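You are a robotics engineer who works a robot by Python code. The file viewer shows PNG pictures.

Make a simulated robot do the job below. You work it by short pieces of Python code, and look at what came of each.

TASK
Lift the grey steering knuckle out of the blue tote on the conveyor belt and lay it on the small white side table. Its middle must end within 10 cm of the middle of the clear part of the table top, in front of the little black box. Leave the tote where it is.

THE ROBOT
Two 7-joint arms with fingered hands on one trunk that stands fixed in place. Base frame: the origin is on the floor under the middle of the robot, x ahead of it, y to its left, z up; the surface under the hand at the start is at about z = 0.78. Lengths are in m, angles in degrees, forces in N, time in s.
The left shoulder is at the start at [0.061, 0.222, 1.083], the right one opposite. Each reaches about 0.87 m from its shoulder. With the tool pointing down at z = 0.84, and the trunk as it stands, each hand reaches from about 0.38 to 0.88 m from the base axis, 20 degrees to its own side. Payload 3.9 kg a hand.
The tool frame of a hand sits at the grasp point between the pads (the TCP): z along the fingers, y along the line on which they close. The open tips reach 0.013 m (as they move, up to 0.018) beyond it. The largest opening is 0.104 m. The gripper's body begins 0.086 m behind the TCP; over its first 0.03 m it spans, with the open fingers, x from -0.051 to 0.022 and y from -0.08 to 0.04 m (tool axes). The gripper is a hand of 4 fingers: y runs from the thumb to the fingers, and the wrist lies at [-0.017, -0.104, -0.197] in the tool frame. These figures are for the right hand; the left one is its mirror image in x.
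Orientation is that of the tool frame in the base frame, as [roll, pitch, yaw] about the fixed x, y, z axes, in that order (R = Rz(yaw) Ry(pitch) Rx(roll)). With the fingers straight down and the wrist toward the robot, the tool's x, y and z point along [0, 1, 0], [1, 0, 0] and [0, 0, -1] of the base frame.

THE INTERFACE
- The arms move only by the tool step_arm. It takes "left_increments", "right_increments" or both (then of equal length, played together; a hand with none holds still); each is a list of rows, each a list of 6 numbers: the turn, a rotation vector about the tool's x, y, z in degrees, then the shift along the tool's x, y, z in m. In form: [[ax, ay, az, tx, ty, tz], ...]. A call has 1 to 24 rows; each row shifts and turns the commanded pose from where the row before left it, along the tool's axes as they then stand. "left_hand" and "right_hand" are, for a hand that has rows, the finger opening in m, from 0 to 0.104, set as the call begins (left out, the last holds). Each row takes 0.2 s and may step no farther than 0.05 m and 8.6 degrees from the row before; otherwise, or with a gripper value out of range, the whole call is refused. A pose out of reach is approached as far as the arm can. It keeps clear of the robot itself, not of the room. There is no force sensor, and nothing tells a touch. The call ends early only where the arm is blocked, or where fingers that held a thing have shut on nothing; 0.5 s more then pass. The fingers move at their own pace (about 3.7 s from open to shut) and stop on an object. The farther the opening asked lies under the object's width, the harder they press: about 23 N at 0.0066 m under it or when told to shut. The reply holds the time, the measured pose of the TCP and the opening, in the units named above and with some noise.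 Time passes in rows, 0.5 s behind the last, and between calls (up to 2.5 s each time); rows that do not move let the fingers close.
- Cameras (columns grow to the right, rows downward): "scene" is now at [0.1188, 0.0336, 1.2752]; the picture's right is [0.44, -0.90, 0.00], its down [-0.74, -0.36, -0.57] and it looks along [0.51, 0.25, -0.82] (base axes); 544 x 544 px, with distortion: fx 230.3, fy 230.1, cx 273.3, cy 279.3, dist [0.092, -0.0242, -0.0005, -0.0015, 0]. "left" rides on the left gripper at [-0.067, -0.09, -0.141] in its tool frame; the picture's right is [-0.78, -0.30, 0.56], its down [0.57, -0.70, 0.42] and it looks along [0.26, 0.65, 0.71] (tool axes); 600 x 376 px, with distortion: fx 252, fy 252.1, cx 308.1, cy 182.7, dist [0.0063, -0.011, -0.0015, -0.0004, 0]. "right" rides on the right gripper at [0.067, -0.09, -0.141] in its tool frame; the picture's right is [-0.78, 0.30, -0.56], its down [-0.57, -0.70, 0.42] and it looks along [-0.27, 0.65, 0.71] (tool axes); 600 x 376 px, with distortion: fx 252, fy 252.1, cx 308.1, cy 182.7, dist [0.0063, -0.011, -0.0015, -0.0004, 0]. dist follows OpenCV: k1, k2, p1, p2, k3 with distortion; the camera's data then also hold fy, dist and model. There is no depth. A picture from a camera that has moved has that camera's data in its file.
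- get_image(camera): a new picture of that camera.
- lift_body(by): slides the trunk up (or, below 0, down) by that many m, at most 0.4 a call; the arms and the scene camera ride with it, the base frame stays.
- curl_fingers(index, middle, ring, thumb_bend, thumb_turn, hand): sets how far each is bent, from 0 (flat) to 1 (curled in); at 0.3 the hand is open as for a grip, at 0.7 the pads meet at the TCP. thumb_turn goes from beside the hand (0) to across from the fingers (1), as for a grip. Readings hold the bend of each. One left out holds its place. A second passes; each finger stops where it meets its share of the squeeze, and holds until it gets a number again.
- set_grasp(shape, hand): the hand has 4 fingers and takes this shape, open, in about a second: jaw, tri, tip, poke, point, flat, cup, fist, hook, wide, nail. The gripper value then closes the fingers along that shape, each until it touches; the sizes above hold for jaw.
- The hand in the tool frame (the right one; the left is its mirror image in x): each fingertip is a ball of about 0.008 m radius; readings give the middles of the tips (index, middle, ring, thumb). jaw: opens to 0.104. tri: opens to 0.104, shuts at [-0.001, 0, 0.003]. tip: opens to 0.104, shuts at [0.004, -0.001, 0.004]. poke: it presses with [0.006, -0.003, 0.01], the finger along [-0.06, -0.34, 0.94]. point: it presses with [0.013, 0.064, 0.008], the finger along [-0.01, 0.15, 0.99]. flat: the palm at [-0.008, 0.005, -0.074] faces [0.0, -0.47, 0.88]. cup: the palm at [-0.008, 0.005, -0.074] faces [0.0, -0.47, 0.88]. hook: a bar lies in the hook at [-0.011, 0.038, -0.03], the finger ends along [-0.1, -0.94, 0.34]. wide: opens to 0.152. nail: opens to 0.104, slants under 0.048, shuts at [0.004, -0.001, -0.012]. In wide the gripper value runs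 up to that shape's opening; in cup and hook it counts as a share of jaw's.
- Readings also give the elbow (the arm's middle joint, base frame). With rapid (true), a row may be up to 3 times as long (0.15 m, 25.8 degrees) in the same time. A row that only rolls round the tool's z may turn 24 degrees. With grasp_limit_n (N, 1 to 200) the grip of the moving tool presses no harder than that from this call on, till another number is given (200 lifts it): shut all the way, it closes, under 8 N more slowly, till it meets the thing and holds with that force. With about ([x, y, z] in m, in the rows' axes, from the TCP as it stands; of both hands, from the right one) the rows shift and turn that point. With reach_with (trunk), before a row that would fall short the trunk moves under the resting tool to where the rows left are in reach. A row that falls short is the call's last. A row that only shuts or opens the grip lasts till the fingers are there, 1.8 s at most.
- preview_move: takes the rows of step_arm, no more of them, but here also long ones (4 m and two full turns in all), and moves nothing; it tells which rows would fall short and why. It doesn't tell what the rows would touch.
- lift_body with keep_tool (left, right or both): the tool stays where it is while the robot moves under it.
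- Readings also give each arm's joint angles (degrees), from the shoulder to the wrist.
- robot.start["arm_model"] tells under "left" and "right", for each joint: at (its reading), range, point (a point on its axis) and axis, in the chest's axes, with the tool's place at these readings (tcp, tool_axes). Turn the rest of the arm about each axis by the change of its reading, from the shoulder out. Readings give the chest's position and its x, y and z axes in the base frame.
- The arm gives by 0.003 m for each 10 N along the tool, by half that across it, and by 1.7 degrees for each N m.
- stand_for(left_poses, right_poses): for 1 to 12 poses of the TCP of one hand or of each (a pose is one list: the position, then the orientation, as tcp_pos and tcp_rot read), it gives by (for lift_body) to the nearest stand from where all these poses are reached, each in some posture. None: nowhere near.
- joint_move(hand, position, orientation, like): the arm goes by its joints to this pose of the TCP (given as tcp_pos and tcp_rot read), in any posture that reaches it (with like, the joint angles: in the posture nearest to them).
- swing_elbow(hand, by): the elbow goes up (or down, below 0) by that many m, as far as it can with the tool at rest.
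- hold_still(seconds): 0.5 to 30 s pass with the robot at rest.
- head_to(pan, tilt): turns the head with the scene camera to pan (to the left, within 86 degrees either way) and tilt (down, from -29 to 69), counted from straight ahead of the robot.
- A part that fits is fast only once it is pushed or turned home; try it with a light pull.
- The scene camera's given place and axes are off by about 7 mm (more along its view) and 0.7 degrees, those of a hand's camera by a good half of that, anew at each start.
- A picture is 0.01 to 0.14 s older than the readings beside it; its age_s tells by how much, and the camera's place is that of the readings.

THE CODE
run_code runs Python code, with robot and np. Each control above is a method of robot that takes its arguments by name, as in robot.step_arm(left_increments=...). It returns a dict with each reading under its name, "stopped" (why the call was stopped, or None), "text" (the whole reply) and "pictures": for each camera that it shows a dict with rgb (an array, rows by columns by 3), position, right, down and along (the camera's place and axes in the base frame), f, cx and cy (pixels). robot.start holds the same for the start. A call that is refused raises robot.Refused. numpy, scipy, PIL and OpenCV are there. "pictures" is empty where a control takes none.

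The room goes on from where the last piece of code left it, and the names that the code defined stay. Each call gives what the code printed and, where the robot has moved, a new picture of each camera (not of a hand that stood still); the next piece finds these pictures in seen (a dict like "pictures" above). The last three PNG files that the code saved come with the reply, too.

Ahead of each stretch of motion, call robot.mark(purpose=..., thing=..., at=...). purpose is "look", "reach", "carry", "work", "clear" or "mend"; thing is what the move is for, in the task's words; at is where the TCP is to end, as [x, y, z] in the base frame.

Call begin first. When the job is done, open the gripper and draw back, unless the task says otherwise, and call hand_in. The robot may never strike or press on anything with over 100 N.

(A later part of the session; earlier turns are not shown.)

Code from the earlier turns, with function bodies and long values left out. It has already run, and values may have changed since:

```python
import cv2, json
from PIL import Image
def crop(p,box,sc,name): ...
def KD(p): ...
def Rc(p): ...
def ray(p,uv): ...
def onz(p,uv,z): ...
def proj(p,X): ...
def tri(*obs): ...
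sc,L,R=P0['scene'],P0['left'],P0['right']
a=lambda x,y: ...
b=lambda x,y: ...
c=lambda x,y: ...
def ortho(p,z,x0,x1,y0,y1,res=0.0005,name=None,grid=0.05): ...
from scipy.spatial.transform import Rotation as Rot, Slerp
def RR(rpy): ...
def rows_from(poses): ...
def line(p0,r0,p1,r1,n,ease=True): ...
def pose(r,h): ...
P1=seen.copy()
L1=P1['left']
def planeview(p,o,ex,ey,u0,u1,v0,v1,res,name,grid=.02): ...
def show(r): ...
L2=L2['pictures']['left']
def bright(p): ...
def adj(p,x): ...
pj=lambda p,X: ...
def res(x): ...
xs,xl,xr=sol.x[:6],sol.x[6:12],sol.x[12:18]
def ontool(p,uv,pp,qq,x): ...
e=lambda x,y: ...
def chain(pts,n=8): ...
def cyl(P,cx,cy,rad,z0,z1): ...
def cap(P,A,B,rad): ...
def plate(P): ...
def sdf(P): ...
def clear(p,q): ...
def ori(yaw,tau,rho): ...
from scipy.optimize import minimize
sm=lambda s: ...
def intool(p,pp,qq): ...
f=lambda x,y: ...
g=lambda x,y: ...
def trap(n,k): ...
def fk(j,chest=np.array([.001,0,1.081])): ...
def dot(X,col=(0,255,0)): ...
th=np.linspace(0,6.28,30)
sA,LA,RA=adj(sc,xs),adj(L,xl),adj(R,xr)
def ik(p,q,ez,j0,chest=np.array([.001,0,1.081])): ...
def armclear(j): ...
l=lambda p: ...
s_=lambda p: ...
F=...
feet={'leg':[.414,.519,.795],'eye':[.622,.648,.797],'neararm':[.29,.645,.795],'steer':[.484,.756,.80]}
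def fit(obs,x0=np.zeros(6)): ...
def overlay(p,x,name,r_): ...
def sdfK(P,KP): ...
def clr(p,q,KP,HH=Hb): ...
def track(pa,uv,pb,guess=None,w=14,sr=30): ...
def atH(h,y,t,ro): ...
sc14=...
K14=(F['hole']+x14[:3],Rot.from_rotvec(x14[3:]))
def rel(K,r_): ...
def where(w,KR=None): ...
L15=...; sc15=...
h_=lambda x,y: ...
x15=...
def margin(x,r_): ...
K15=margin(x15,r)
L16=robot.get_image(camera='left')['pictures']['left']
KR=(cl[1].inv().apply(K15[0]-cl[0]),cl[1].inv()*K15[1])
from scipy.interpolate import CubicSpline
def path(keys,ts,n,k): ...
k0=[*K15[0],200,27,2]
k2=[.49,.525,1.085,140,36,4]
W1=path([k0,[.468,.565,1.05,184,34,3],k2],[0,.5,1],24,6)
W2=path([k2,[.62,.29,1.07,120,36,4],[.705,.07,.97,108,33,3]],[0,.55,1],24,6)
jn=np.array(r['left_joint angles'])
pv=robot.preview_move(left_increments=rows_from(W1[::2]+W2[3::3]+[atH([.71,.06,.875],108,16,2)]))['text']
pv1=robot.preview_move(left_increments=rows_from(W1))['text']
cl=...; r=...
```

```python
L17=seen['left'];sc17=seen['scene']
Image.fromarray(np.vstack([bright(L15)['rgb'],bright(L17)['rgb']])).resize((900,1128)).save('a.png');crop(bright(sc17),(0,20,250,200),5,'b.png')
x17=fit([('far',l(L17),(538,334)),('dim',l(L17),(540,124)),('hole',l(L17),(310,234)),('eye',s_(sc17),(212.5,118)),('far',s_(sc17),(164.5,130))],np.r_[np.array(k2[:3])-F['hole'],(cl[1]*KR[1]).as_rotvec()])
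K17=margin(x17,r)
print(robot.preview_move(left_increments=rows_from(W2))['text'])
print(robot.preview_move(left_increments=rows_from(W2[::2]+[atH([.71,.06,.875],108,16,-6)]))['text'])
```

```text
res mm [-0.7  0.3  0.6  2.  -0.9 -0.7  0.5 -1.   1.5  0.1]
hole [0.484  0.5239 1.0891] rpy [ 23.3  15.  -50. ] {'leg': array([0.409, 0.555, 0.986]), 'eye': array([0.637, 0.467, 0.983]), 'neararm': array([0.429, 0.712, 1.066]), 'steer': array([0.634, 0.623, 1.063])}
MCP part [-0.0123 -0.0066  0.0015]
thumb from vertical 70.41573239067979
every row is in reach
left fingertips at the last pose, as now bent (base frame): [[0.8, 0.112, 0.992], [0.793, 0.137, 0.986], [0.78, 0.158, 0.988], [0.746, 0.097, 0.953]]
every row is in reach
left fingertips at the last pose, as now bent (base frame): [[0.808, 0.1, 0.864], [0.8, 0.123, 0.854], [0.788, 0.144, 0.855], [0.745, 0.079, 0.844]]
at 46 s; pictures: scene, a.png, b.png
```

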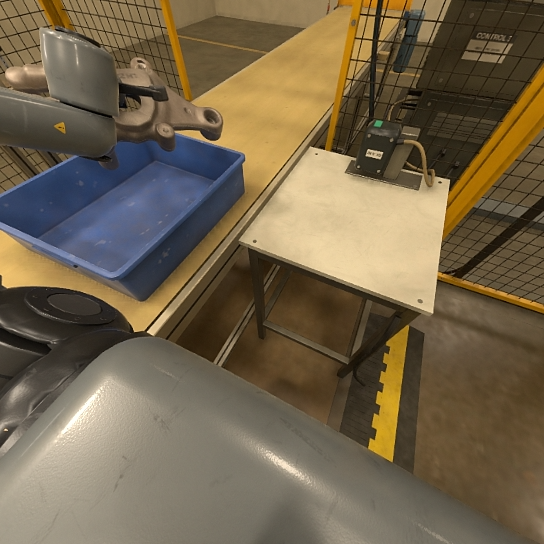

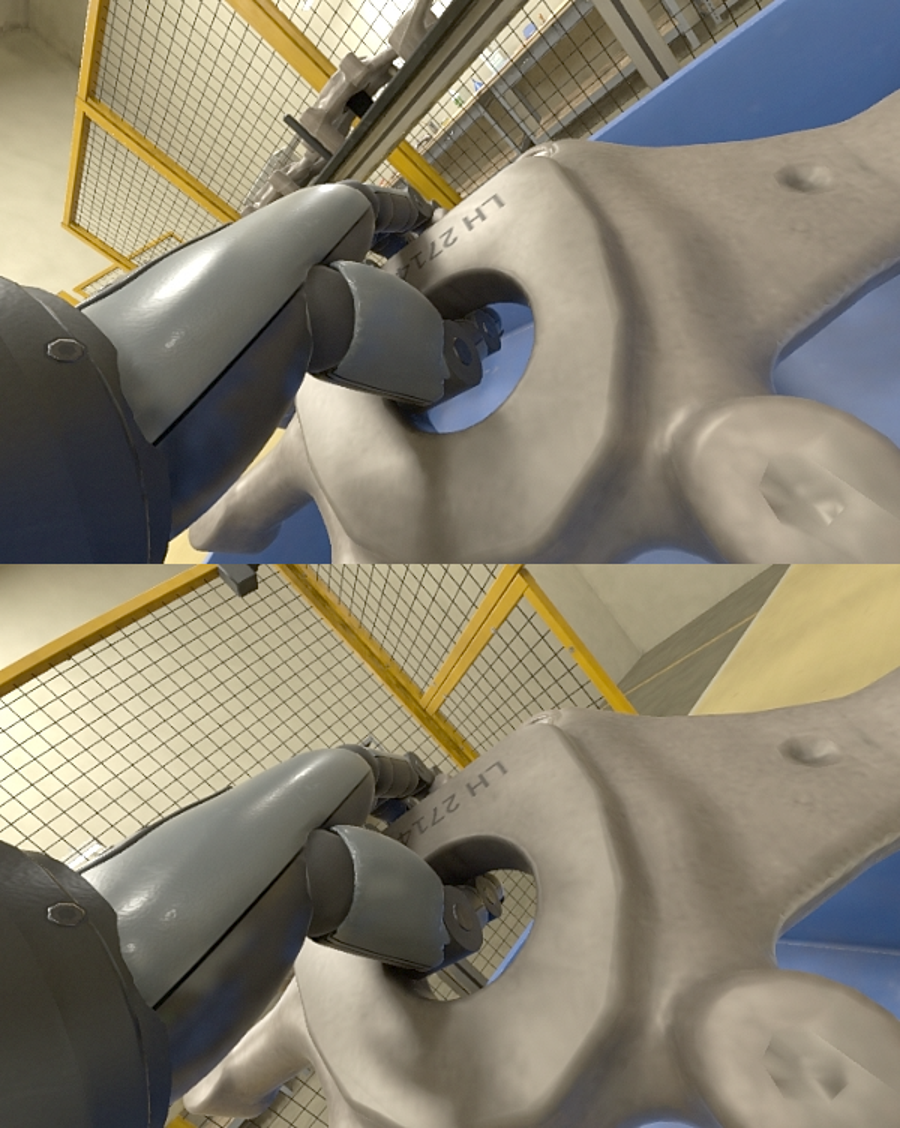

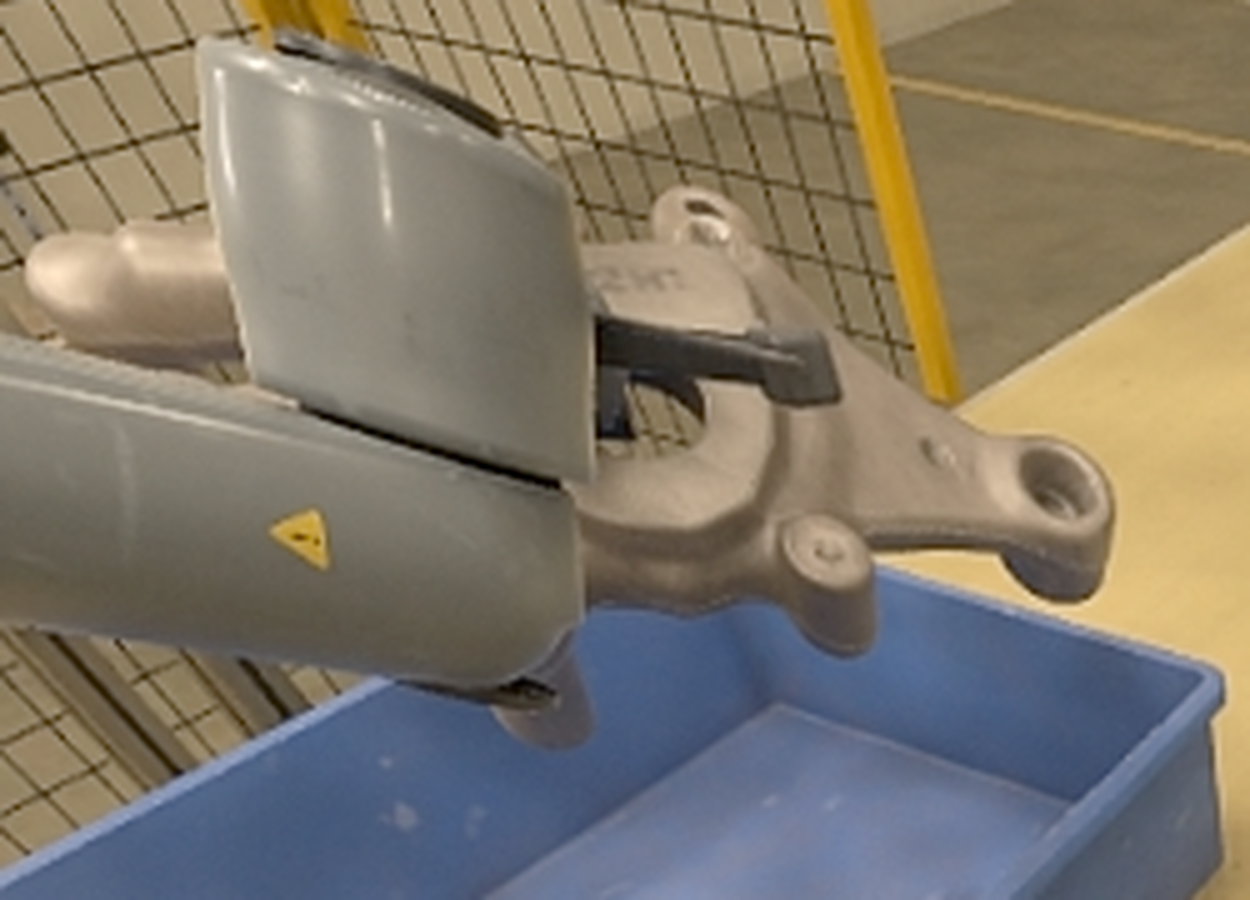

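```python
KR=(cl[1].inv().apply(K17[0]-cl[0]),cl[1].inv()*K17[1])
W2=path([k2,[.595,.28,1.07,121,36,4],[.655,.11,1.0,111,36,4],[.678,.04,.925,108,35,3]],[0,.48,.8,1],24,6)
for w in W2[::3]: print({k:list(map(float,v)) for k,v in where(w).items()})
rw=rows_from(W2);print(max(np.linalg.norm(x[3:]) for x in rw))
pv=robot.preview_move(left_increments=rw)['text'];print(pv.split('\n')[0])
if pv.startswith('every'):
    robot.mark(purpose='carry',thing='grey steering knuckle',at=[float(v) for v in W2[-1][0]])
    r=robot.step_arm(left_increments=rw);show(r);cl=W2[-1];print(cl[0],cl[1].as_euler('xyz',degrees=True),r['chest axes'])
```

```text
{'leg': [0.409, 0.555, 0.986], 'eye': [0.642, 0.461, 0.981], 'eyetop': [0.647, 0.424, 1.02], 'neararm': [0.416, 0.724, 1.076], 'steer': [0.646, 0.631, 1.069]}
{'leg': [0.419, 0.538, 0.987], 'eye': [0.649, 0.436, 0.982], 'eyetop': [0.653, 0.399, 1.021], 'neararm': [0.431, 0.706, 1.076], 'steer': [0.659, 0.606, 1.069]}
{'leg': [0.45, 0.483, 0.987], 'eye': [0.67, 0.362, 0.982], 'eyetop': [0.671, 0.325, 1.022], 'neararm': [0.477, 0.65, 1.077], 'steer': [0.695, 0.53, 1.07]}
{'leg': [0.492, 0.407, 0.983], 'eye': [0.696, 0.261, 0.978], 'eyetop': [0.693, 0.224, 1.018], 'neararm': [0.537, 0.57, 1.073], 'steer': [0.74, 0.426, 1.066]}
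{'leg': [0.533, 0.325, 0.968], 'eye': [0.721, 0.157, 0.963], 'eyetop': [0.713, 0.121, 1.003], 'neararm': [0.597, 0.481, 1.058], 'steer': [0.782, 0.316, 1.051]}
{'leg': [0.573, 0.238, 0.938], 'eye': [0.743, 0.052, 0.933], 'eyetop': [0.731, 0.017, 0.972], 'neararm': [0.652, 0.387, 1.029], 'steer': [0.82, 0.204, 1.022]}
{'leg': [0.604, 0.163, 0.89], 'eye': [0.76, -0.035, 0.885], 'eyetop': [0.746, -0.069, 0.924], 'neararm': [0.694, 0.306, 0.979], 'steer': [0.848, 0.111, 0.972]}
{'leg': [0.62, 0.12, 0.842], 'eye': [0.768, -0.083, 0.839], 'eyetop': [0.754, -0.116, 0.879], 'neararm': [0.715, 0.261, 0.929], 'steer': [0.862, 0.061, 0.924]}
{'leg': [0.625, 0.107, 0.825], 'eye': [0.771, -0.098, 0.823], 'eyetop': [0.756, -0.13, 0.863], 'neararm': [0.722, 0.248, 0.911], 'steer': [0.867, 0.046, 0.907]}
0.03622184955422441
every row is in reach
stopped None
clock 51.8
left_tcp_pos [0.713, 0.0754, 0.9035]
left_tcp_rot [145.9, -3.3, 109.0]
left_finger_gap 0.0521
left_bend [0.25, 0.24, 0.25, 0.76, 0.93]
left_fingertips [[-0.0131, 0.0691, -0.0032], [0.0108, 0.07, 0.0021], [0.0351, 0.066, -0.0023], [-0.0129, 0.0009, -0.0014]]
left_joint angles [61.4, 35.6, -69.0, 92.9, -1.9, -86.0, 90.1]
left_elbow [0.3427, 0.3204, 0.9884]
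chest position [0.0033, 0.0011, 1.0821]
[0.7134 0.0779 0.9059] [144.9703  -2.8167 108.8891] [[1.0, 0.0, -0.0051], [-0.0001, 1.0, -0.0002], [0.0051, 0.0002, 1.0]]
at 52 s; pictures: scene, right, left
```

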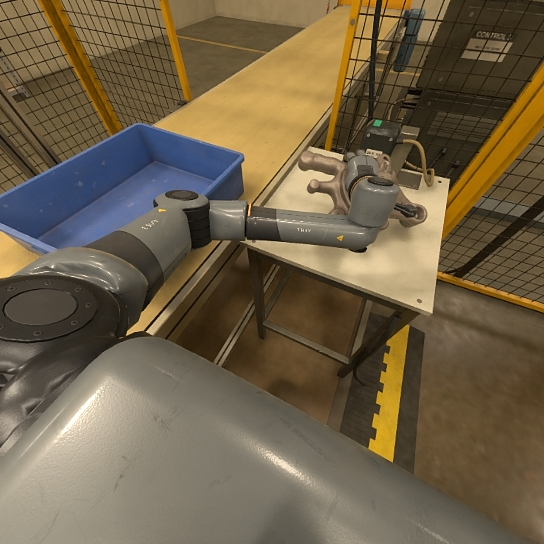

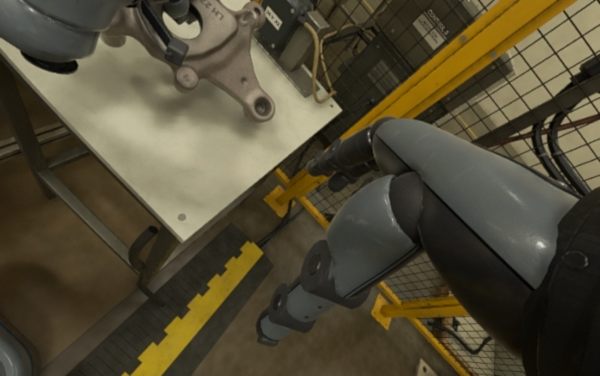

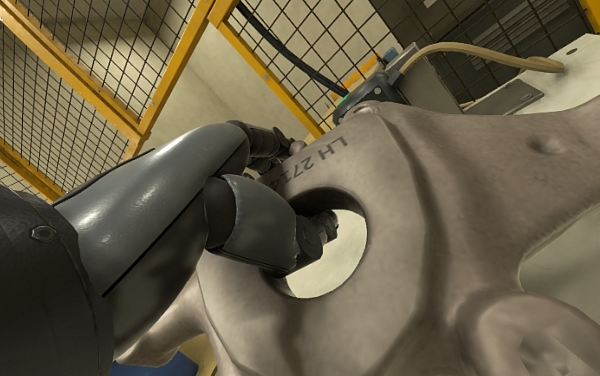

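```python
L18,sc18,R18=seen['left'],seen['scene'],seen['right'];r18=r;rr_=lambda p:adj(p,xr)
x18=fit([('far',l(L18),(548,358)),('dim',l(L18),(547,144)),('hole',l(L18),(315,243)),('eye',s_(sc18),(420,213)),('eye',rr_(R18),(263,106)),('far',rr_(R18),(187,77))],np.r_[np.array([.678,.04,.925])-F['hole'],(cl[1]*KR[1]).as_rotvec()])
K18=margin(x18,r);overlay(l(L18),x18,'a.png',r)
crop(bright(R18),(80,0,340,160),4,'b.png')
pts,ax,_=fk(np.array(r['left_joint angles']));print(pts[3],ax[3],pts[5],pts[5]+.095*ax[5])
s7=s_(sc18);im=cv2.resize(bright(sc18)['rgb'][50:300,0:300],None,fx=5,fy=5,interpolation=cv2.INTER_CUBIC)
e1=np.cross(ax[3],[1,0,0]);e1/=np.linalg.norm(e1);e2=np.cross(ax[3],e1)
for d in(-.05,.05):dot(pts[3]+ax[3]*d+.04*(np.outer(np.cos(th),e1)+np.outer(np.sin(th),e2)),(255,0,0))
Image.fromarray(im[400:,500:]).save('c.png')
```

```text
res mm [ 0.6  0.   0.6  0.4  0.1 -0.3 -2.  -1.9  2.4  2.1 -1.4 -1.2]
hole [0.6705 0.0408 0.9206] rpy [ 21.6  15.7 -82.3] {'leg': array([0.62 , 0.108, 0.819]), 'eye': array([ 0.767, -0.088,  0.81 ]), 'neararm': array([0.722, 0.23 , 0.898]), 'steer': array([0.849, 0.046, 0.889])}
MCP part [-0.0121 -0.002   0.006 ]
thumb from vertical 65.82257774609829
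tips rel. hole, part axes [[-0.0298  0.1028 -0.0234]
 [-0.0525  0.0985 -0.0314]
 [-0.075   0.0875 -0.0307]
 [-0.0109  0.0386 -0.0366]]
[0.3425 0.3191 0.9902] [-0.3473 -0.0666 -0.9354] [0.5198 0.021  1.0113] [0.4895 0.0159 0.9214]
at 52 s; pictures: a.png, b.png, c.png
```

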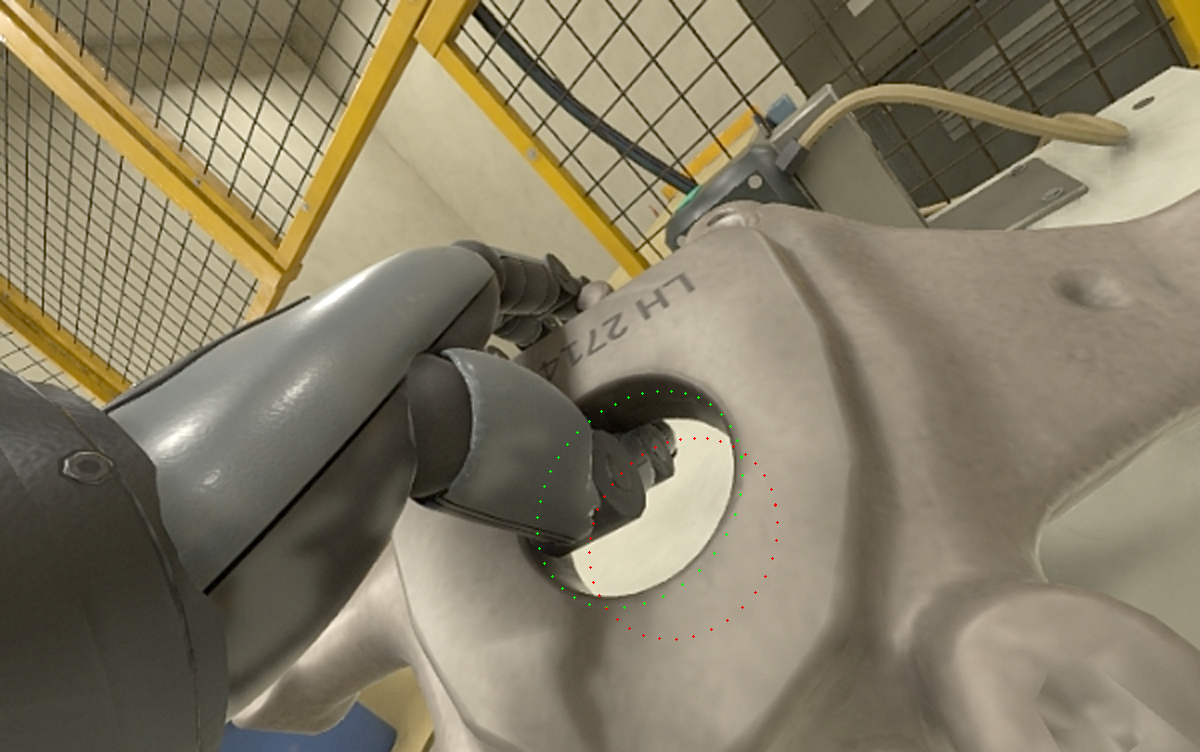

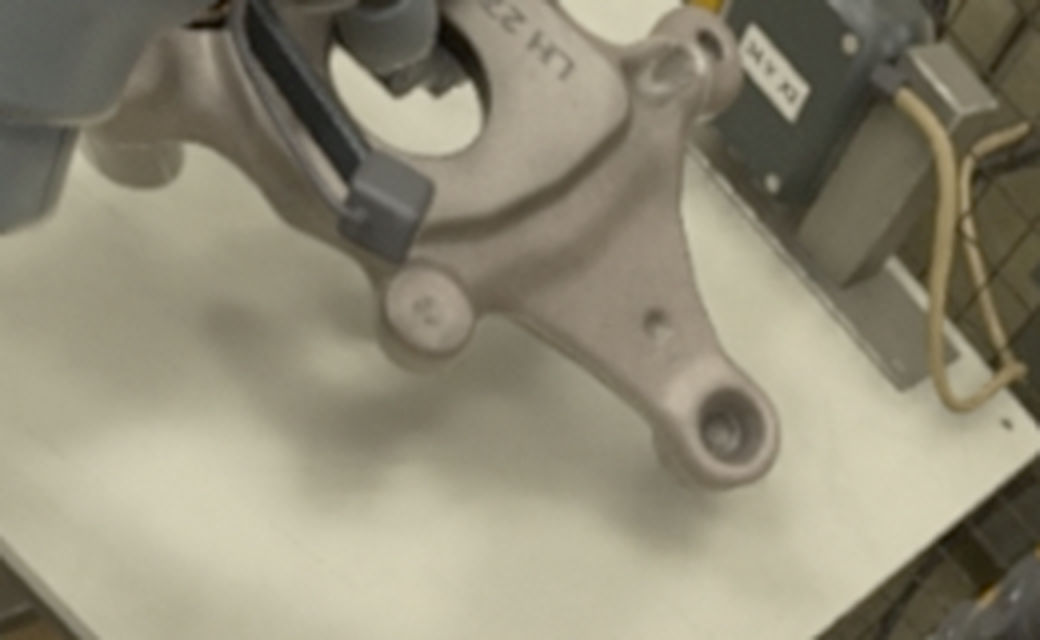

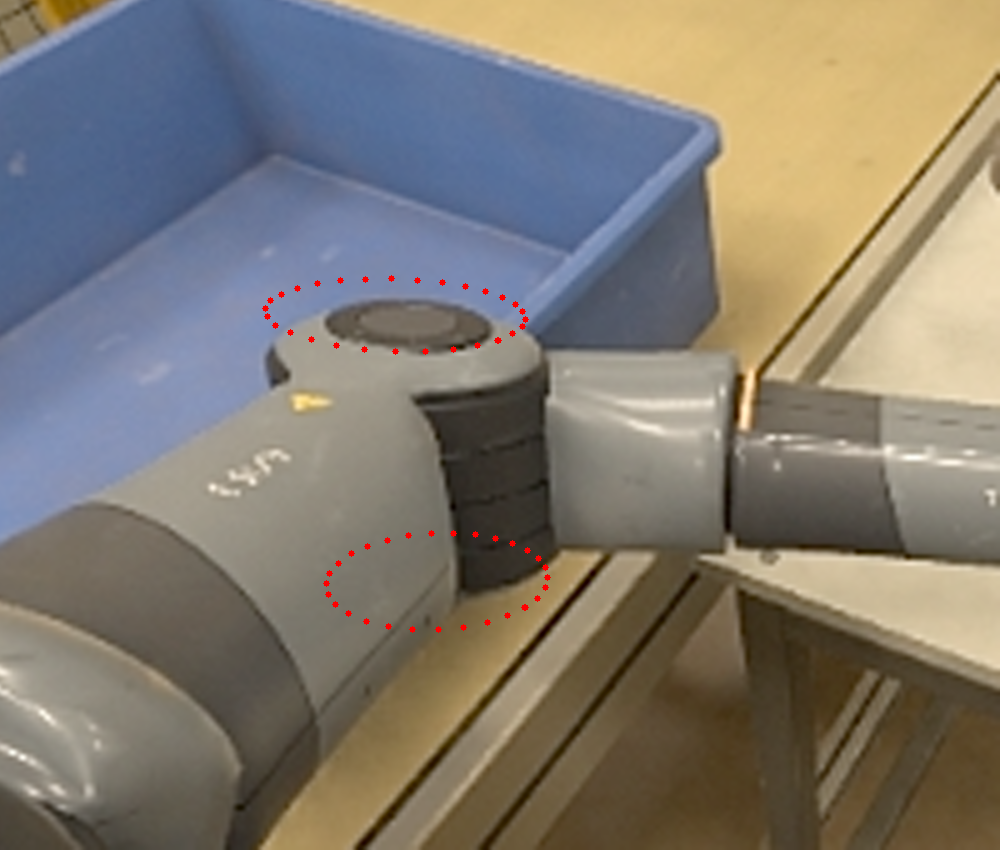

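```python
for K,p_,uv in ((K15,sc15,(35+803/7,90+890/7)),(K14,sc14,(45+805/7,120+728/7))):
    zs=np.arange(.775,.815,.001);d=[np.linalg.norm(proj(s_(p_),K[0]+K[1].apply(np.array([.4135,.5186,z])-F['hole']))[0]-np.array(uv)+.43) for z in zs];print('leg foot z',zs[np.argmin(d)],min(d))
Et=np.array([-.011,-.010,-.027]);pp,qq=pose(r18,'left');E0=pp+qq.apply(Et);Ep=K18[1].inv().apply(E0-K18[0]);print('E part',Ep)
lp,ep=np.array(feet['leg'])-F['hole'],np.array(feet['eye'])-F['hole']
shift=np.array([.005,.003,0])
lw,ew=K18[0]+K18[1].apply(lp)+shift,K18[0]+K18[1].apply(ep)+shift
yK=np.arctan2(*(ew-lw)[1::-1])-np.arctan2(*(ep-lp)[1::-1]);qK=Rot.from_euler('z',yK)
hK=(lw+ew)/2-qK.apply((lp+ep)/2);hK[2]=.78+.094;print('final bore',hK,np.degrees(yK),'middle',hK+qK.apply([0,.032,-.04]))
E1=hK+qK.apply(Ep);print(E0,E1,cl[0]+cl[1].apply(Et))
```

```text
leg foot z 0.805 0.4807069969336916
leg foot z 0.806 1.2503320044407036
E part [-0.0116  0.0228 -0.0136]
final bore [0.7097 0.0752 0.874 ] -84.93043461519393 middle [0.7415 0.0781 0.834 ]
[0.6947 0.0565 0.9196] [0.7313 0.0888 0.8604] [0.6948 0.059  0.9217]
at 52 s; pictures: none, as the robot has not moved
```

```python
print(tri((l(L),b(700,197)),(l(L1),(260+281/3.5-.36,170+139/3.5-.36)),(l(L2),e(309,214))))
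print(tri((s_(sc),a(625,207)),(l(L1),(260+18/3.5,170+700/3.5))))
print('table hole check',onz(s_(sc18),(419.3,301),.78),tri((s_(sc18),(419.3,301)),(rr_(R18),(182,217.3))),tri((l(L18),(572,51.5)),(rr_(R18),(331.3,105.5))))
```

```text
(array([0.5328, 0.4737, 0.8046]), [0.0005, 0.0006, 0.0007])
(array([0.639 , 0.7086, 0.8543]), [0.0034, 0.0034])
table hole check [ 0.5228 -0.1708  0.78  ] (array([ 0.5233, -0.1706,  0.7799]), [0.0005, 0.0005]) (array([ 1.0669, -0.1703,  0.7771]), [0.0003, 0.0003])
at 52 s; pictures: none, as the robot has not moved
```

```python
for k in feet: feet[k][2]+=.0095
lp,ep=np.array(feet['leg'])-F['hole'],np.array(feet['eye'])-F['hole']
shift=np.array([.004,-.008,0])
lw,ew=K18[0]+K18[1].apply(lp)+shift,K18[0]+K18[1].apply(ep)+shift
hK=(lw+ew)/2-qK.apply((lp+ep)/2);hK[2]=.8645;print(hK,'middle',hK+qK.apply([0,.032,-.04]))
Ec=cl[0]+cl[1].apply(Et);E1=hK+qK.apply(Ep);E1[2]=.840
Etd=Ec+shift;Etd[2]=.880;Em=(Etd+E1)/2;Em[2]=.862
keys=[[*Ec,108,35,3],[*((Ec+Etd)/2),108,35,2.5],[*Etd,108,34,1.5],[*Em,107,28,.5],[*E1,106,21,0]]
from scipy.interpolate import PchipInterpolator
cs=PchipInterpolator([0,.22,.44,.72,1],np.array(keys,float))
W=[(v[:3]-ori(*v[3:]).apply(Et),ori(*v[3:])) for v in cs(trap(20,4))]
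rw=rows_from(W);pv=robot.preview_move(left_increments=rw)['text'];print(pv)
if pv.startswith('every'):
    robot.mark(purpose='carry',thing='grey steering knuckle',at=[float(v) for v in W[-1][0]])
    r=robot.step_arm(left_increments=rw);show(r);cl=W[-1];print(cl[0],cl[1].as_euler('xyz',degrees=True),r['chest axes'])
    R19=robot.get_image(camera='right')['pictures']['right'];crop(bright(R19),(60,0,340,170),4,'b.png')
```

```text
[0.7055 0.0614 0.8645] middle [0.7374 0.0642 0.8245]
every row is in reach
left fingertips at the last pose, as now bent (base frame): [[0.807, 0.097, 0.846], [0.803, 0.121, 0.842], [0.791, 0.142, 0.844], [0.746, 0.079, 0.821]]
stopped None
clock 56.0
left_tcp_pos [0.7419, 0.0864, 0.8208]
left_tcp_rot [161.8, 0.1, 106.6]
left_finger_gap 0.0514
left_bend [0.24, 0.24, 0.28, 0.74, 0.93]
left_fingertips [[-0.0131, 0.0691, -0.0032], [0.0108, 0.07, 0.0021], [0.0357, 0.0622, -0.0011], [-0.0126, 0.0026, -0.0035]]
left_joint angles [59.4, 33.1, -66.5, 80.9, 12.1, -72.5, 86.2]
left_elbow [0.3397, 0.3122, 0.9782]
chest position [0.0042, 0.0002, 1.0813]
[0.7424 0.0907 0.8184] [159.   0. 106.] [[1.0, 0.0001, -0.0038], [-0.0001, 1.0, 0.0003], [0.0038, -0.0003, 1.0]]
at 56 s; pictures: scene, left, b.png
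```

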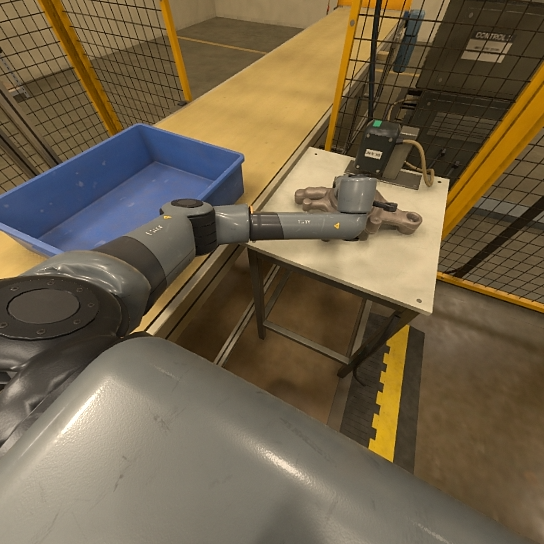

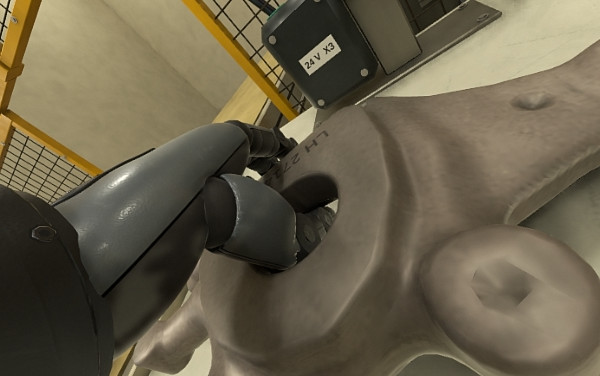

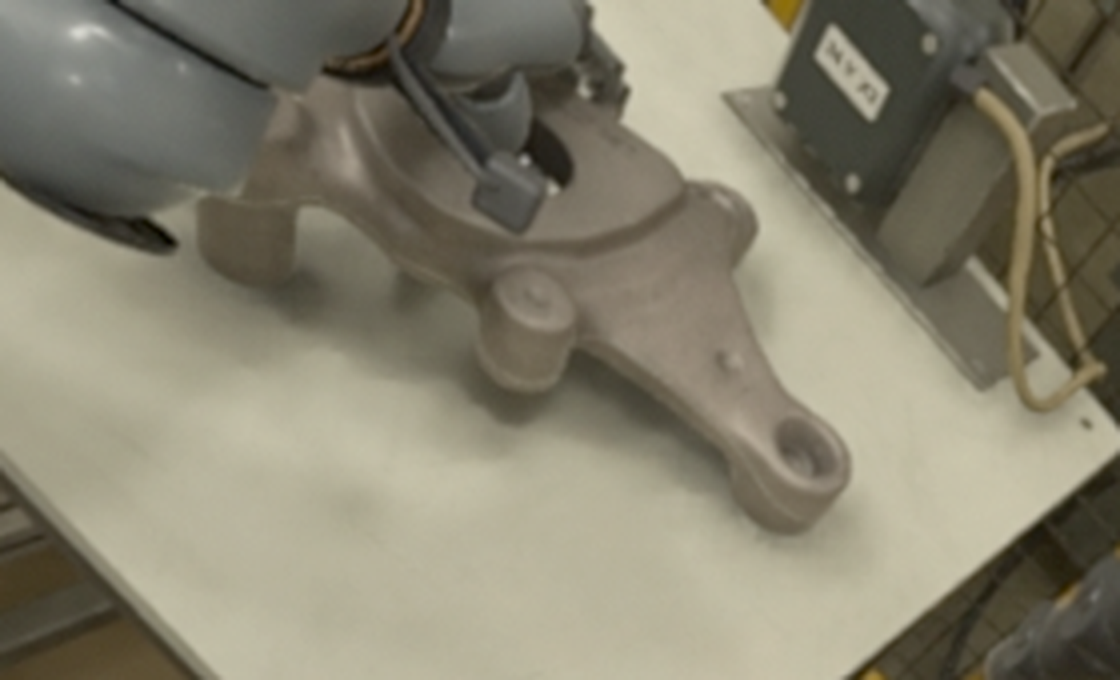

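```python
L19,sc19=seen['left'],seen['scene'];r19=r
k_=lambda x,y:(60+x/4-.375,y/4-.375)
F['far']=np.array([.5225,.5515,.8865])
x19=fit([('far',l(L19),(505,282)),('dim',l(L19),(533,100)),('near',l(L19),(136,357)),('eye',s_(sc19),(413.5,216)),('eye',rr_(R19),k_(809,449)),('far',rr_(R19),k_(534,296)),('dim',rr_(R19),k_(728,360))],np.r_[hK-F['hole'],qK.as_rotvec()])
K19=margin(x19,r);overlay(l(L19),x19,'a.png',r);crop(bright(sc19),(280,150,440,270),7,'b.png')
```

```text
res mm [ 1.7  0.8  0.1 -0.1  1.1 -1.2 -2.7 -0.1  1.1 -1.3  0.2 -2.7  0.4  0.9]
hole [0.708  0.0626 0.8693] rpy [ -1.    0.1 -85.2] {'leg': array([0.622, 0.099, 0.786]), 'eye': array([ 0.768, -0.098,  0.786]), 'neararm': array([0.737, 0.233, 0.784]), 'steer': array([0.864, 0.049, 0.787])}
MCP part [-0.0054 -0.0062 -0.0096]
thumb from vertical 52.91826167380204
tips rel. hole, part axes [[-0.0213  0.1021 -0.0222]
 [-0.0452  0.0998 -0.0271]
 [-0.0678  0.0864 -0.0268]
 [-0.0087  0.0405 -0.0437]]
at 56 s; pictures: a.png, b.png
```

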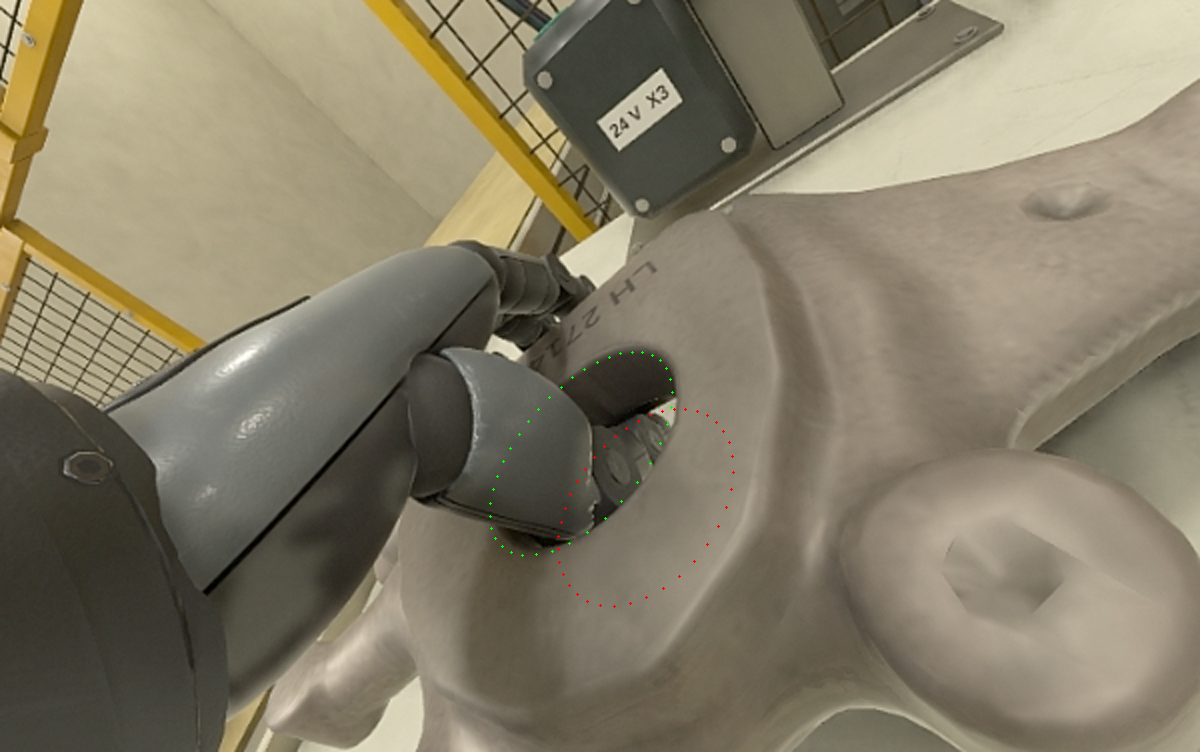

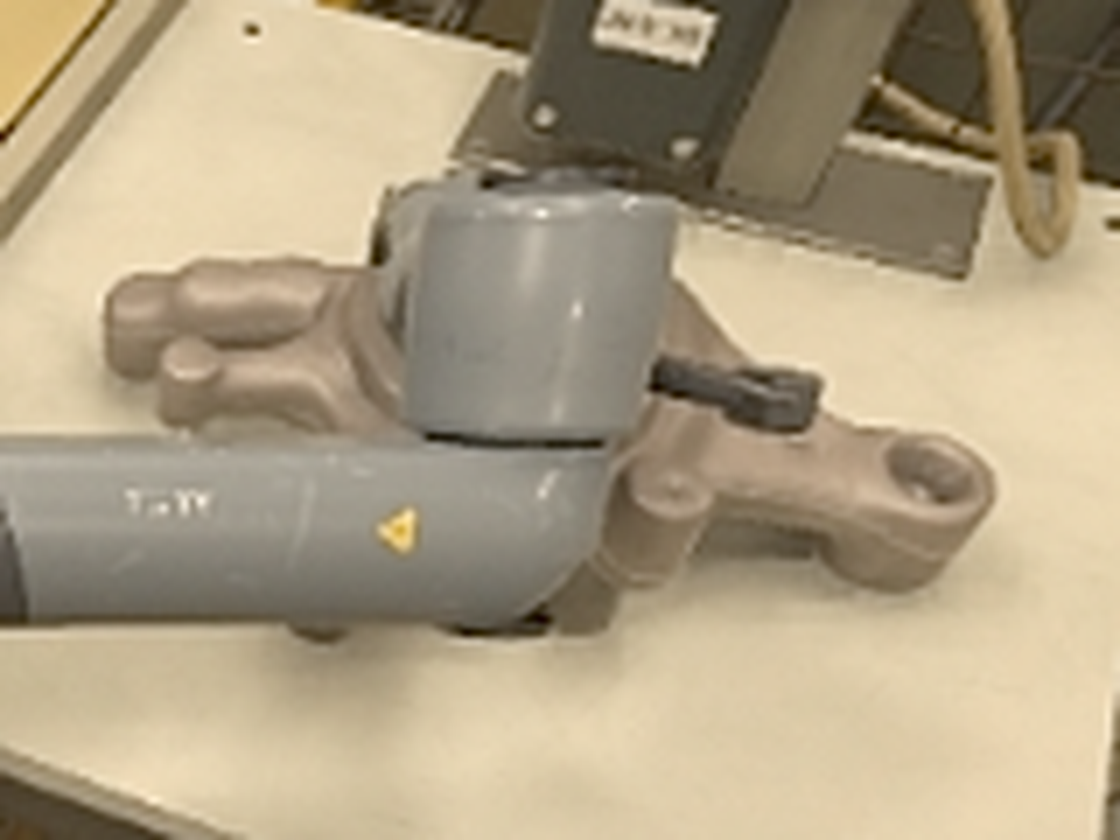

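```python
pp,qq=pose(r19,'left');Ea=pp+qq.apply(Et);Ec=cl[0]+cl[1].apply(Et);print(Ea,Ec)
q=ori(106,17,0);t=(np.array([Ea[0]+.001,Ea[1],Ec[2]-.009])-q.apply(Et),q)
robot.mark(purpose='carry',thing='grey steering knuckle',at=[float(v) for v in t[0]])
r=robot.step_arm(left_increments=rows_from(line(*cl,*t,4)));show(r);cl=t;print(cl[0],r['chest axes'])
robot.mark(purpose='clear',thing='grey steering knuckle',at=[float(v) for v in t[0]])
r=robot.curl_fingers(index=.1,middle=.1,ring=.12,thumb_bend=.67,hand='left');show(r);print(r['chest axes'])
```

```text
[0.7278 0.0708 0.8433] [0.7272 0.0749 0.84  ]
stopped None
clock 57.3
left_tcp_pos [0.741, 0.0858, 0.8156]
left_tcp_rot [164.5, 0.9, 106.9]
left_finger_gap 0.0511
left_bend [0.22, 0.24, 0.26, 0.76, 0.94]
left_fingertips [[-0.0144, 0.0725, -0.0042], [0.0108, 0.07, 0.0021], [0.0359, 0.0653, -0.0012], [-0.0117, 0.0052, -0.0027]]
left_joint angles [59.5, 32.0, -65.5, 79.2, 14.9, -72.1, 84.9]
left_elbow [0.3399, 0.3078, 0.9744]
chest position [0.002, 0.0005, 1.0818]
[0.7426 0.0862 0.8081] [[1.0, 0.0011, -0.0026], [-0.0011, 1.0, -0.0008], [0.0026, 0.0008, 1.0]]
stopped None
clock 58.5
left_tcp_pos [0.7438, 0.0838, 0.8212]
left_tcp_rot [163.6, 0.2, 106.3]
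left_finger_gap 0.0887
left_bend [0.1, 0.1, 0.12, 0.44, 0.94]
left_fingertips [[-0.0146, 0.0868, -0.0148], [0.0102, 0.0938, -0.0079], [0.0376, 0.0831, -0.0113], [-0.0095, -0.0162, 0.0025]]
left_joint angles [60.2, 31.6, -65.7, 78.4, 14.5, -71.9, 84.1]
left_elbow [0.3434, 0.3012, 0.9793]
chest position [0.001, -0.0005, 1.0811]
[[1.0, -0.0002, -0.001], [0.0002, 1.0, -0.0002], [0.001, 0.0002, 1.0]]
at 58 s; pictures: scene, left
```

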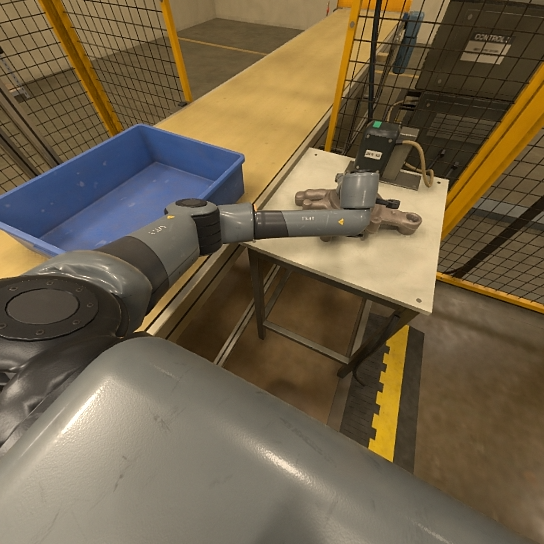

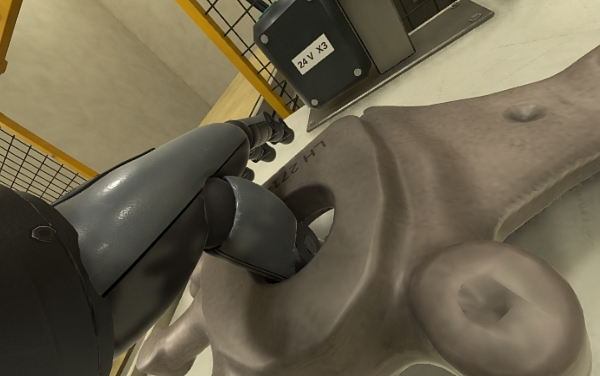

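```python
L20,sc20=seen['left'],seen['scene'];R20=robot.get_image(camera='right')['pictures']['right'];r20=r
x20=fit([('far',l(L20),(485,302)),('dim',l(L20),(524,111)),('eye',s_(sc20),track(sc19,(413.5,216),sc20,w=8,sr=4))]+[(n,rr_(R20),track(R19,k_(*uv),R20,w=9,sr=5)) for n,uv in (('eye',(809,449)),('far',(534,296)),('dim',(728,360)))]+[('leg',s_(sc20),tuple(proj(s_(sc20),K19[0]+K19[1].apply(F['leg']-F['hole']))[0]))],x19)
K20=margin(x20,r);overlay(l(L20),x20,'a.png',r)
ft=r['left_fingertips']
Hc={'th':chain([[0,-.024,-.093,.015],[-.002,-.029,-.071,.017],[-.0045,-.035,-.048,.0145],[-.0075,-.026,-.017,.0105],[*ft[3],.0085]]),
'ix':chain([[-.012,.031,-.077,.0095],[*ft[0],.008]]),'md':chain([[.011,.034,-.077,.0095],[*ft[1],.008]]),'rg':chain([[.033,.03,-.078,.0095],[*ft[2],.008]])}
pp,qq=pose(r,'left');print(clr(pp,qq,K20,Hc))
for dz,tau in ((0,16),(.005,12),(.015,8),(.03,5),(.045,3),(.06,2)):
    q=ori(106,tau,2);o=minimize(lambda x:-(sdfK(np.r_[x,pp[2]+dz]+q.apply(Hc['th'][:,:3]),K20)-Hc['th'][:,3]).min(),pp[:2]-[.01*min(dz/.02,1),0],method='Nelder-Mead',options=dict(initial_simplex=pp[:2]-[.01*min(dz/.02,1),.005]+np.array([[0,0],[.002,0],[0,.002]]),xatol=1e-4,maxiter=40))
    print(dz,tau,o.x-pp[:2],clr(np.r_[o.x,pp[2]+dz],q,K20,Hc))
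```

```text
res mm [ 0.6  1.  -0.4  1.  -1.8  0.   2.  -0.7  0.1 -1.6  2.3  1.8 -0.5 -0.5]
hole [0.7121 0.063  0.8651] rpy [ -2.3  -1.  -85.8] {'leg': array([0.625, 0.099, 0.783]), 'eye': array([ 0.769, -0.099,  0.784]), 'neararm': array([0.741, 0.231, 0.776]), 'steer': array([0.866, 0.046, 0.78 ])}
MCP part [-0.0032 -0.0076 -0.0036]
thumb from vertical 31.02616557366827
tips rel. hole, part axes [[-0.0209  0.1136 -0.0002]
 [-0.047   0.1171 -0.0043]
 [-0.0715  0.1004 -0.0044]
 [-0.0068  0.0227 -0.0498]]
{'th': -0.0024, 'ix': 0.0132, 'md': 0.0177, 'rg': 0.0182}
0 16 [ 0.0068 -0.0035] {'th': 0.0058, 'ix': 0.0167, 'md': 0.0183, 'rg': 0.0222}
0.005 12 [ 0.0024 -0.0043] {'th': 0.0053, 'ix': 0.0167, 'md': 0.0179, 'rg': 0.0238}
0.015 8 [-0.0047 -0.0053] {'th': 0.0054, 'ix': 0.0173, 'md': 0.02, 'rg': 0.0258}
0.03 5 [-0.0112 -0.0063] {'th': 0.0096, 'ix': 0.0217, 'md': 0.0246, 'rg': 0.0305}
0.045 3 [-0.0152 -0.0067] {'th': 0.0144, 'ix': 0.0302, 'md': 0.0304, 'rg': 0.0367}
0.06 2 [-0.0181 -0.0069] {'th': 0.0208, 'ix': 0.0421, 'md': 0.0404, 'rg': 0.0462}
at 58 s; pictures: a.png
```

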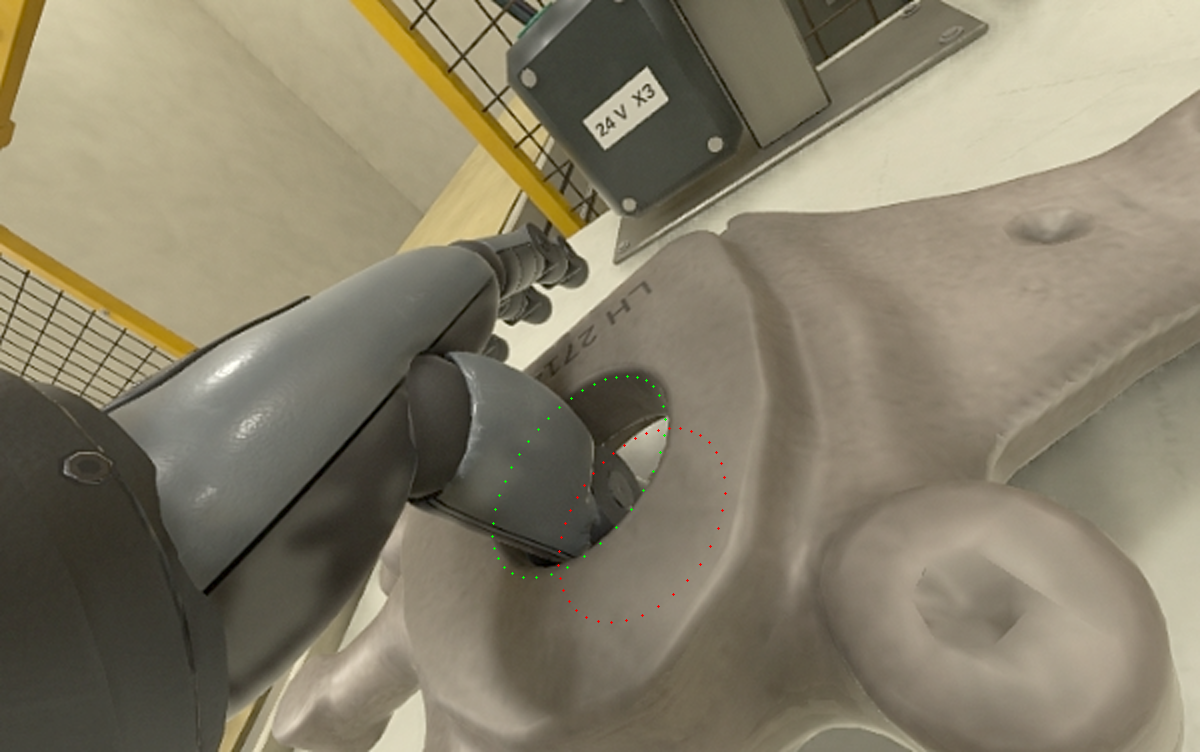

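```python
p0=cl[0]
keys=[[0,0,0,17,0],[.002,-.002,.008,13,1],[-.003,-.004,.021,9,2],[-.010,-.005,.043,5,2],[-.016,-.006,.07,3,1],[-.021,-.007,.095,2,1]]
cs=PchipInterpolator([0,.17,.35,.57,.8,1],np.array(keys,float))
W=[(p0+v[:3],ori(106,*v[3:])) for v in cs(np.linspace(0,1,11))]
end=(np.array([.67,.05,1.02]),ori(102,0,0));W2=line(*W[-1],*end,7)
pv=robot.preview_move(left_increments=rows_from(W+W2[1:]))['text'];print(pv.split('\n')[0])
if pv.startswith('every'):
    robot.mark(purpose='clear',thing='grey steering knuckle',at=[.67,.05,1.02])
    r=robot.step_arm(left_increments=rows_from(W));show(r);cl=W[-1]
    if r['stopped'] is None and r['left_tcp_pos'][2]>.898 and abs(r['chest axes'][0][2])<.002:
        r=robot.step_arm(left_increments=rows_from(W2),left_hand=.104);show(r);cl=end
```

```text
every row is in reach
stopped None
clock 61.8
left_tcp_pos [0.7224, 0.0788, 0.9018]
left_tcp_rot [177.9, -0.9, 106.1]
left_finger_gap 0.082
left_bend [0.09, 0.1, 0.12, 0.44, 0.94]
left_fingertips [[-0.0157, 0.0849, -0.0138], [0.0102, 0.0938, -0.0079], [0.0376, 0.0831, -0.0113], [-0.0107, -0.0104, 0.0007]]
left_joint angles [68.2, 32.5, -56.2, 80.6, 35.8, -85.6, 70.8]
left_elbow [0.3596, 0.2952, 1.0226]
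chest position [0.0005, 0.0002, 1.08]
stopped None
clock 63.6
left_tcp_pos [0.6702, 0.0514, 1.0212]
left_tcp_rot [-179.9, 0.0, 102.2]
left_finger_gap 0.0998
left_bend [0.3, 0.3, 0.3, 0.32, 0.98]
left_fingertips [[-0.0121, 0.0587, 0.0028], [0.0107, 0.0588, 0.0024], [0.0342, 0.0596, 0.0003], [-0.0001, -0.0595, 0.0004]]
left_joint angles [75.9, 34.7, -48.4, 90.2, 45.2, -99.7, 68.5]
left_elbow [0.3683, 0.2981, 1.0652]
chest position [0.0005, 0.0001, 1.0799]
at 64 s; pictures: scene, left
```

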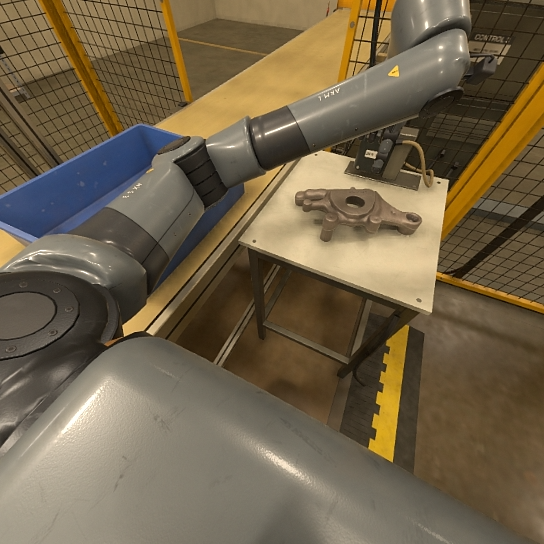

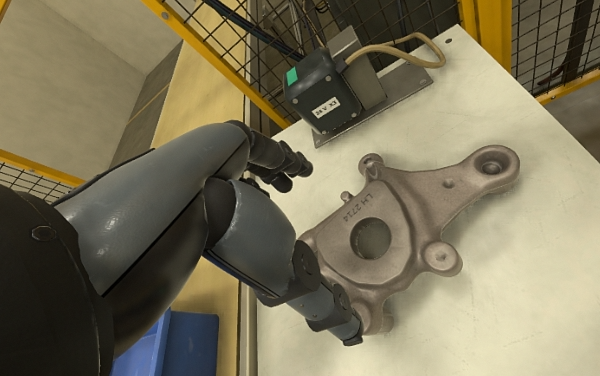

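```python
Lf,sf=seen['left'],seen['scene']
xf=fit([('hole',l(Lf),(370.5,238.5)),('far',l(Lf),(441,257)),('dim',l(Lf),(449,182.5)),('eye',l(Lf),(492,162)),('hole',s_(sf),(354.5,201.5)),('eye',s_(sf),(412.5,216))],x20)
mid=F['hole']+xf[:3]+Rot.from_rotvec(xf[3:]).apply([0,.032,-.04]);ctr=np.array([(.503+.978)/2,.063]);print(mid,ctr,np.linalg.norm(mid[:2]-ctr))
print('tote corner shift px',np.array(track(sc,(140,126),sf,w=8,sr=8))-(140,126),np.array(track(sc,(241,157),sc20,w=8,sr=8))-(241,157))
ortho(s_(sf),.78,.45,1.15,-.25,.40,res=.001,name='a.png',grid=.1)
```

```text
res mm [-1.2  1.   0.4 -0.2 -1.   0.3  0.1 -2.2 -0.5 -0.5  0.8  2.4]
hole [0.7109 0.0618 0.8662] rpy [ -3.   -0.9 -85.7] {'leg': array([0.623, 0.097, 0.785]), 'eye': array([ 0.767, -0.101,  0.784]), 'neararm': array([0.739, 0.23 , 0.777]), 'steer': array([0.864, 0.045, 0.779])}
[0.7407 0.0634 0.8246] [0.7405 0.063 ] 0.0004634246380873281
tote corner shift px [0. 0.] [0. 0.]
at 64 s; pictures: a.png
```

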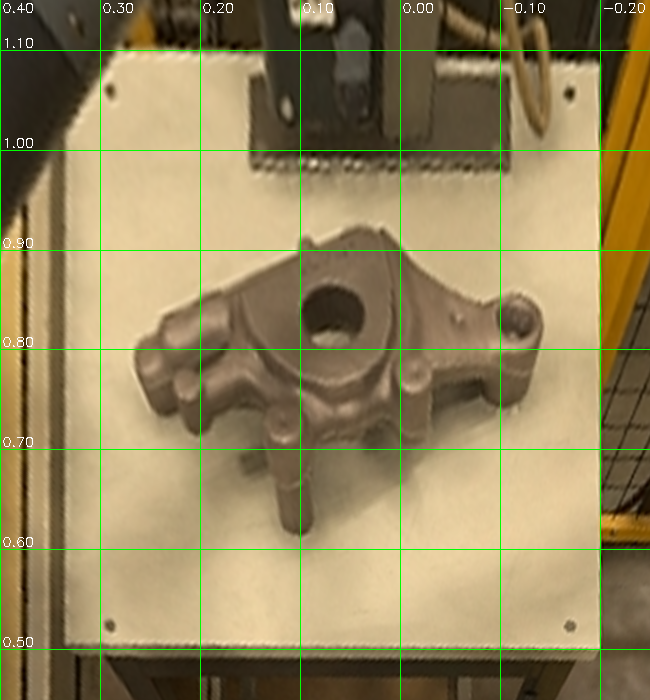

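Request:
hand_in()

```text
Handed in.
```

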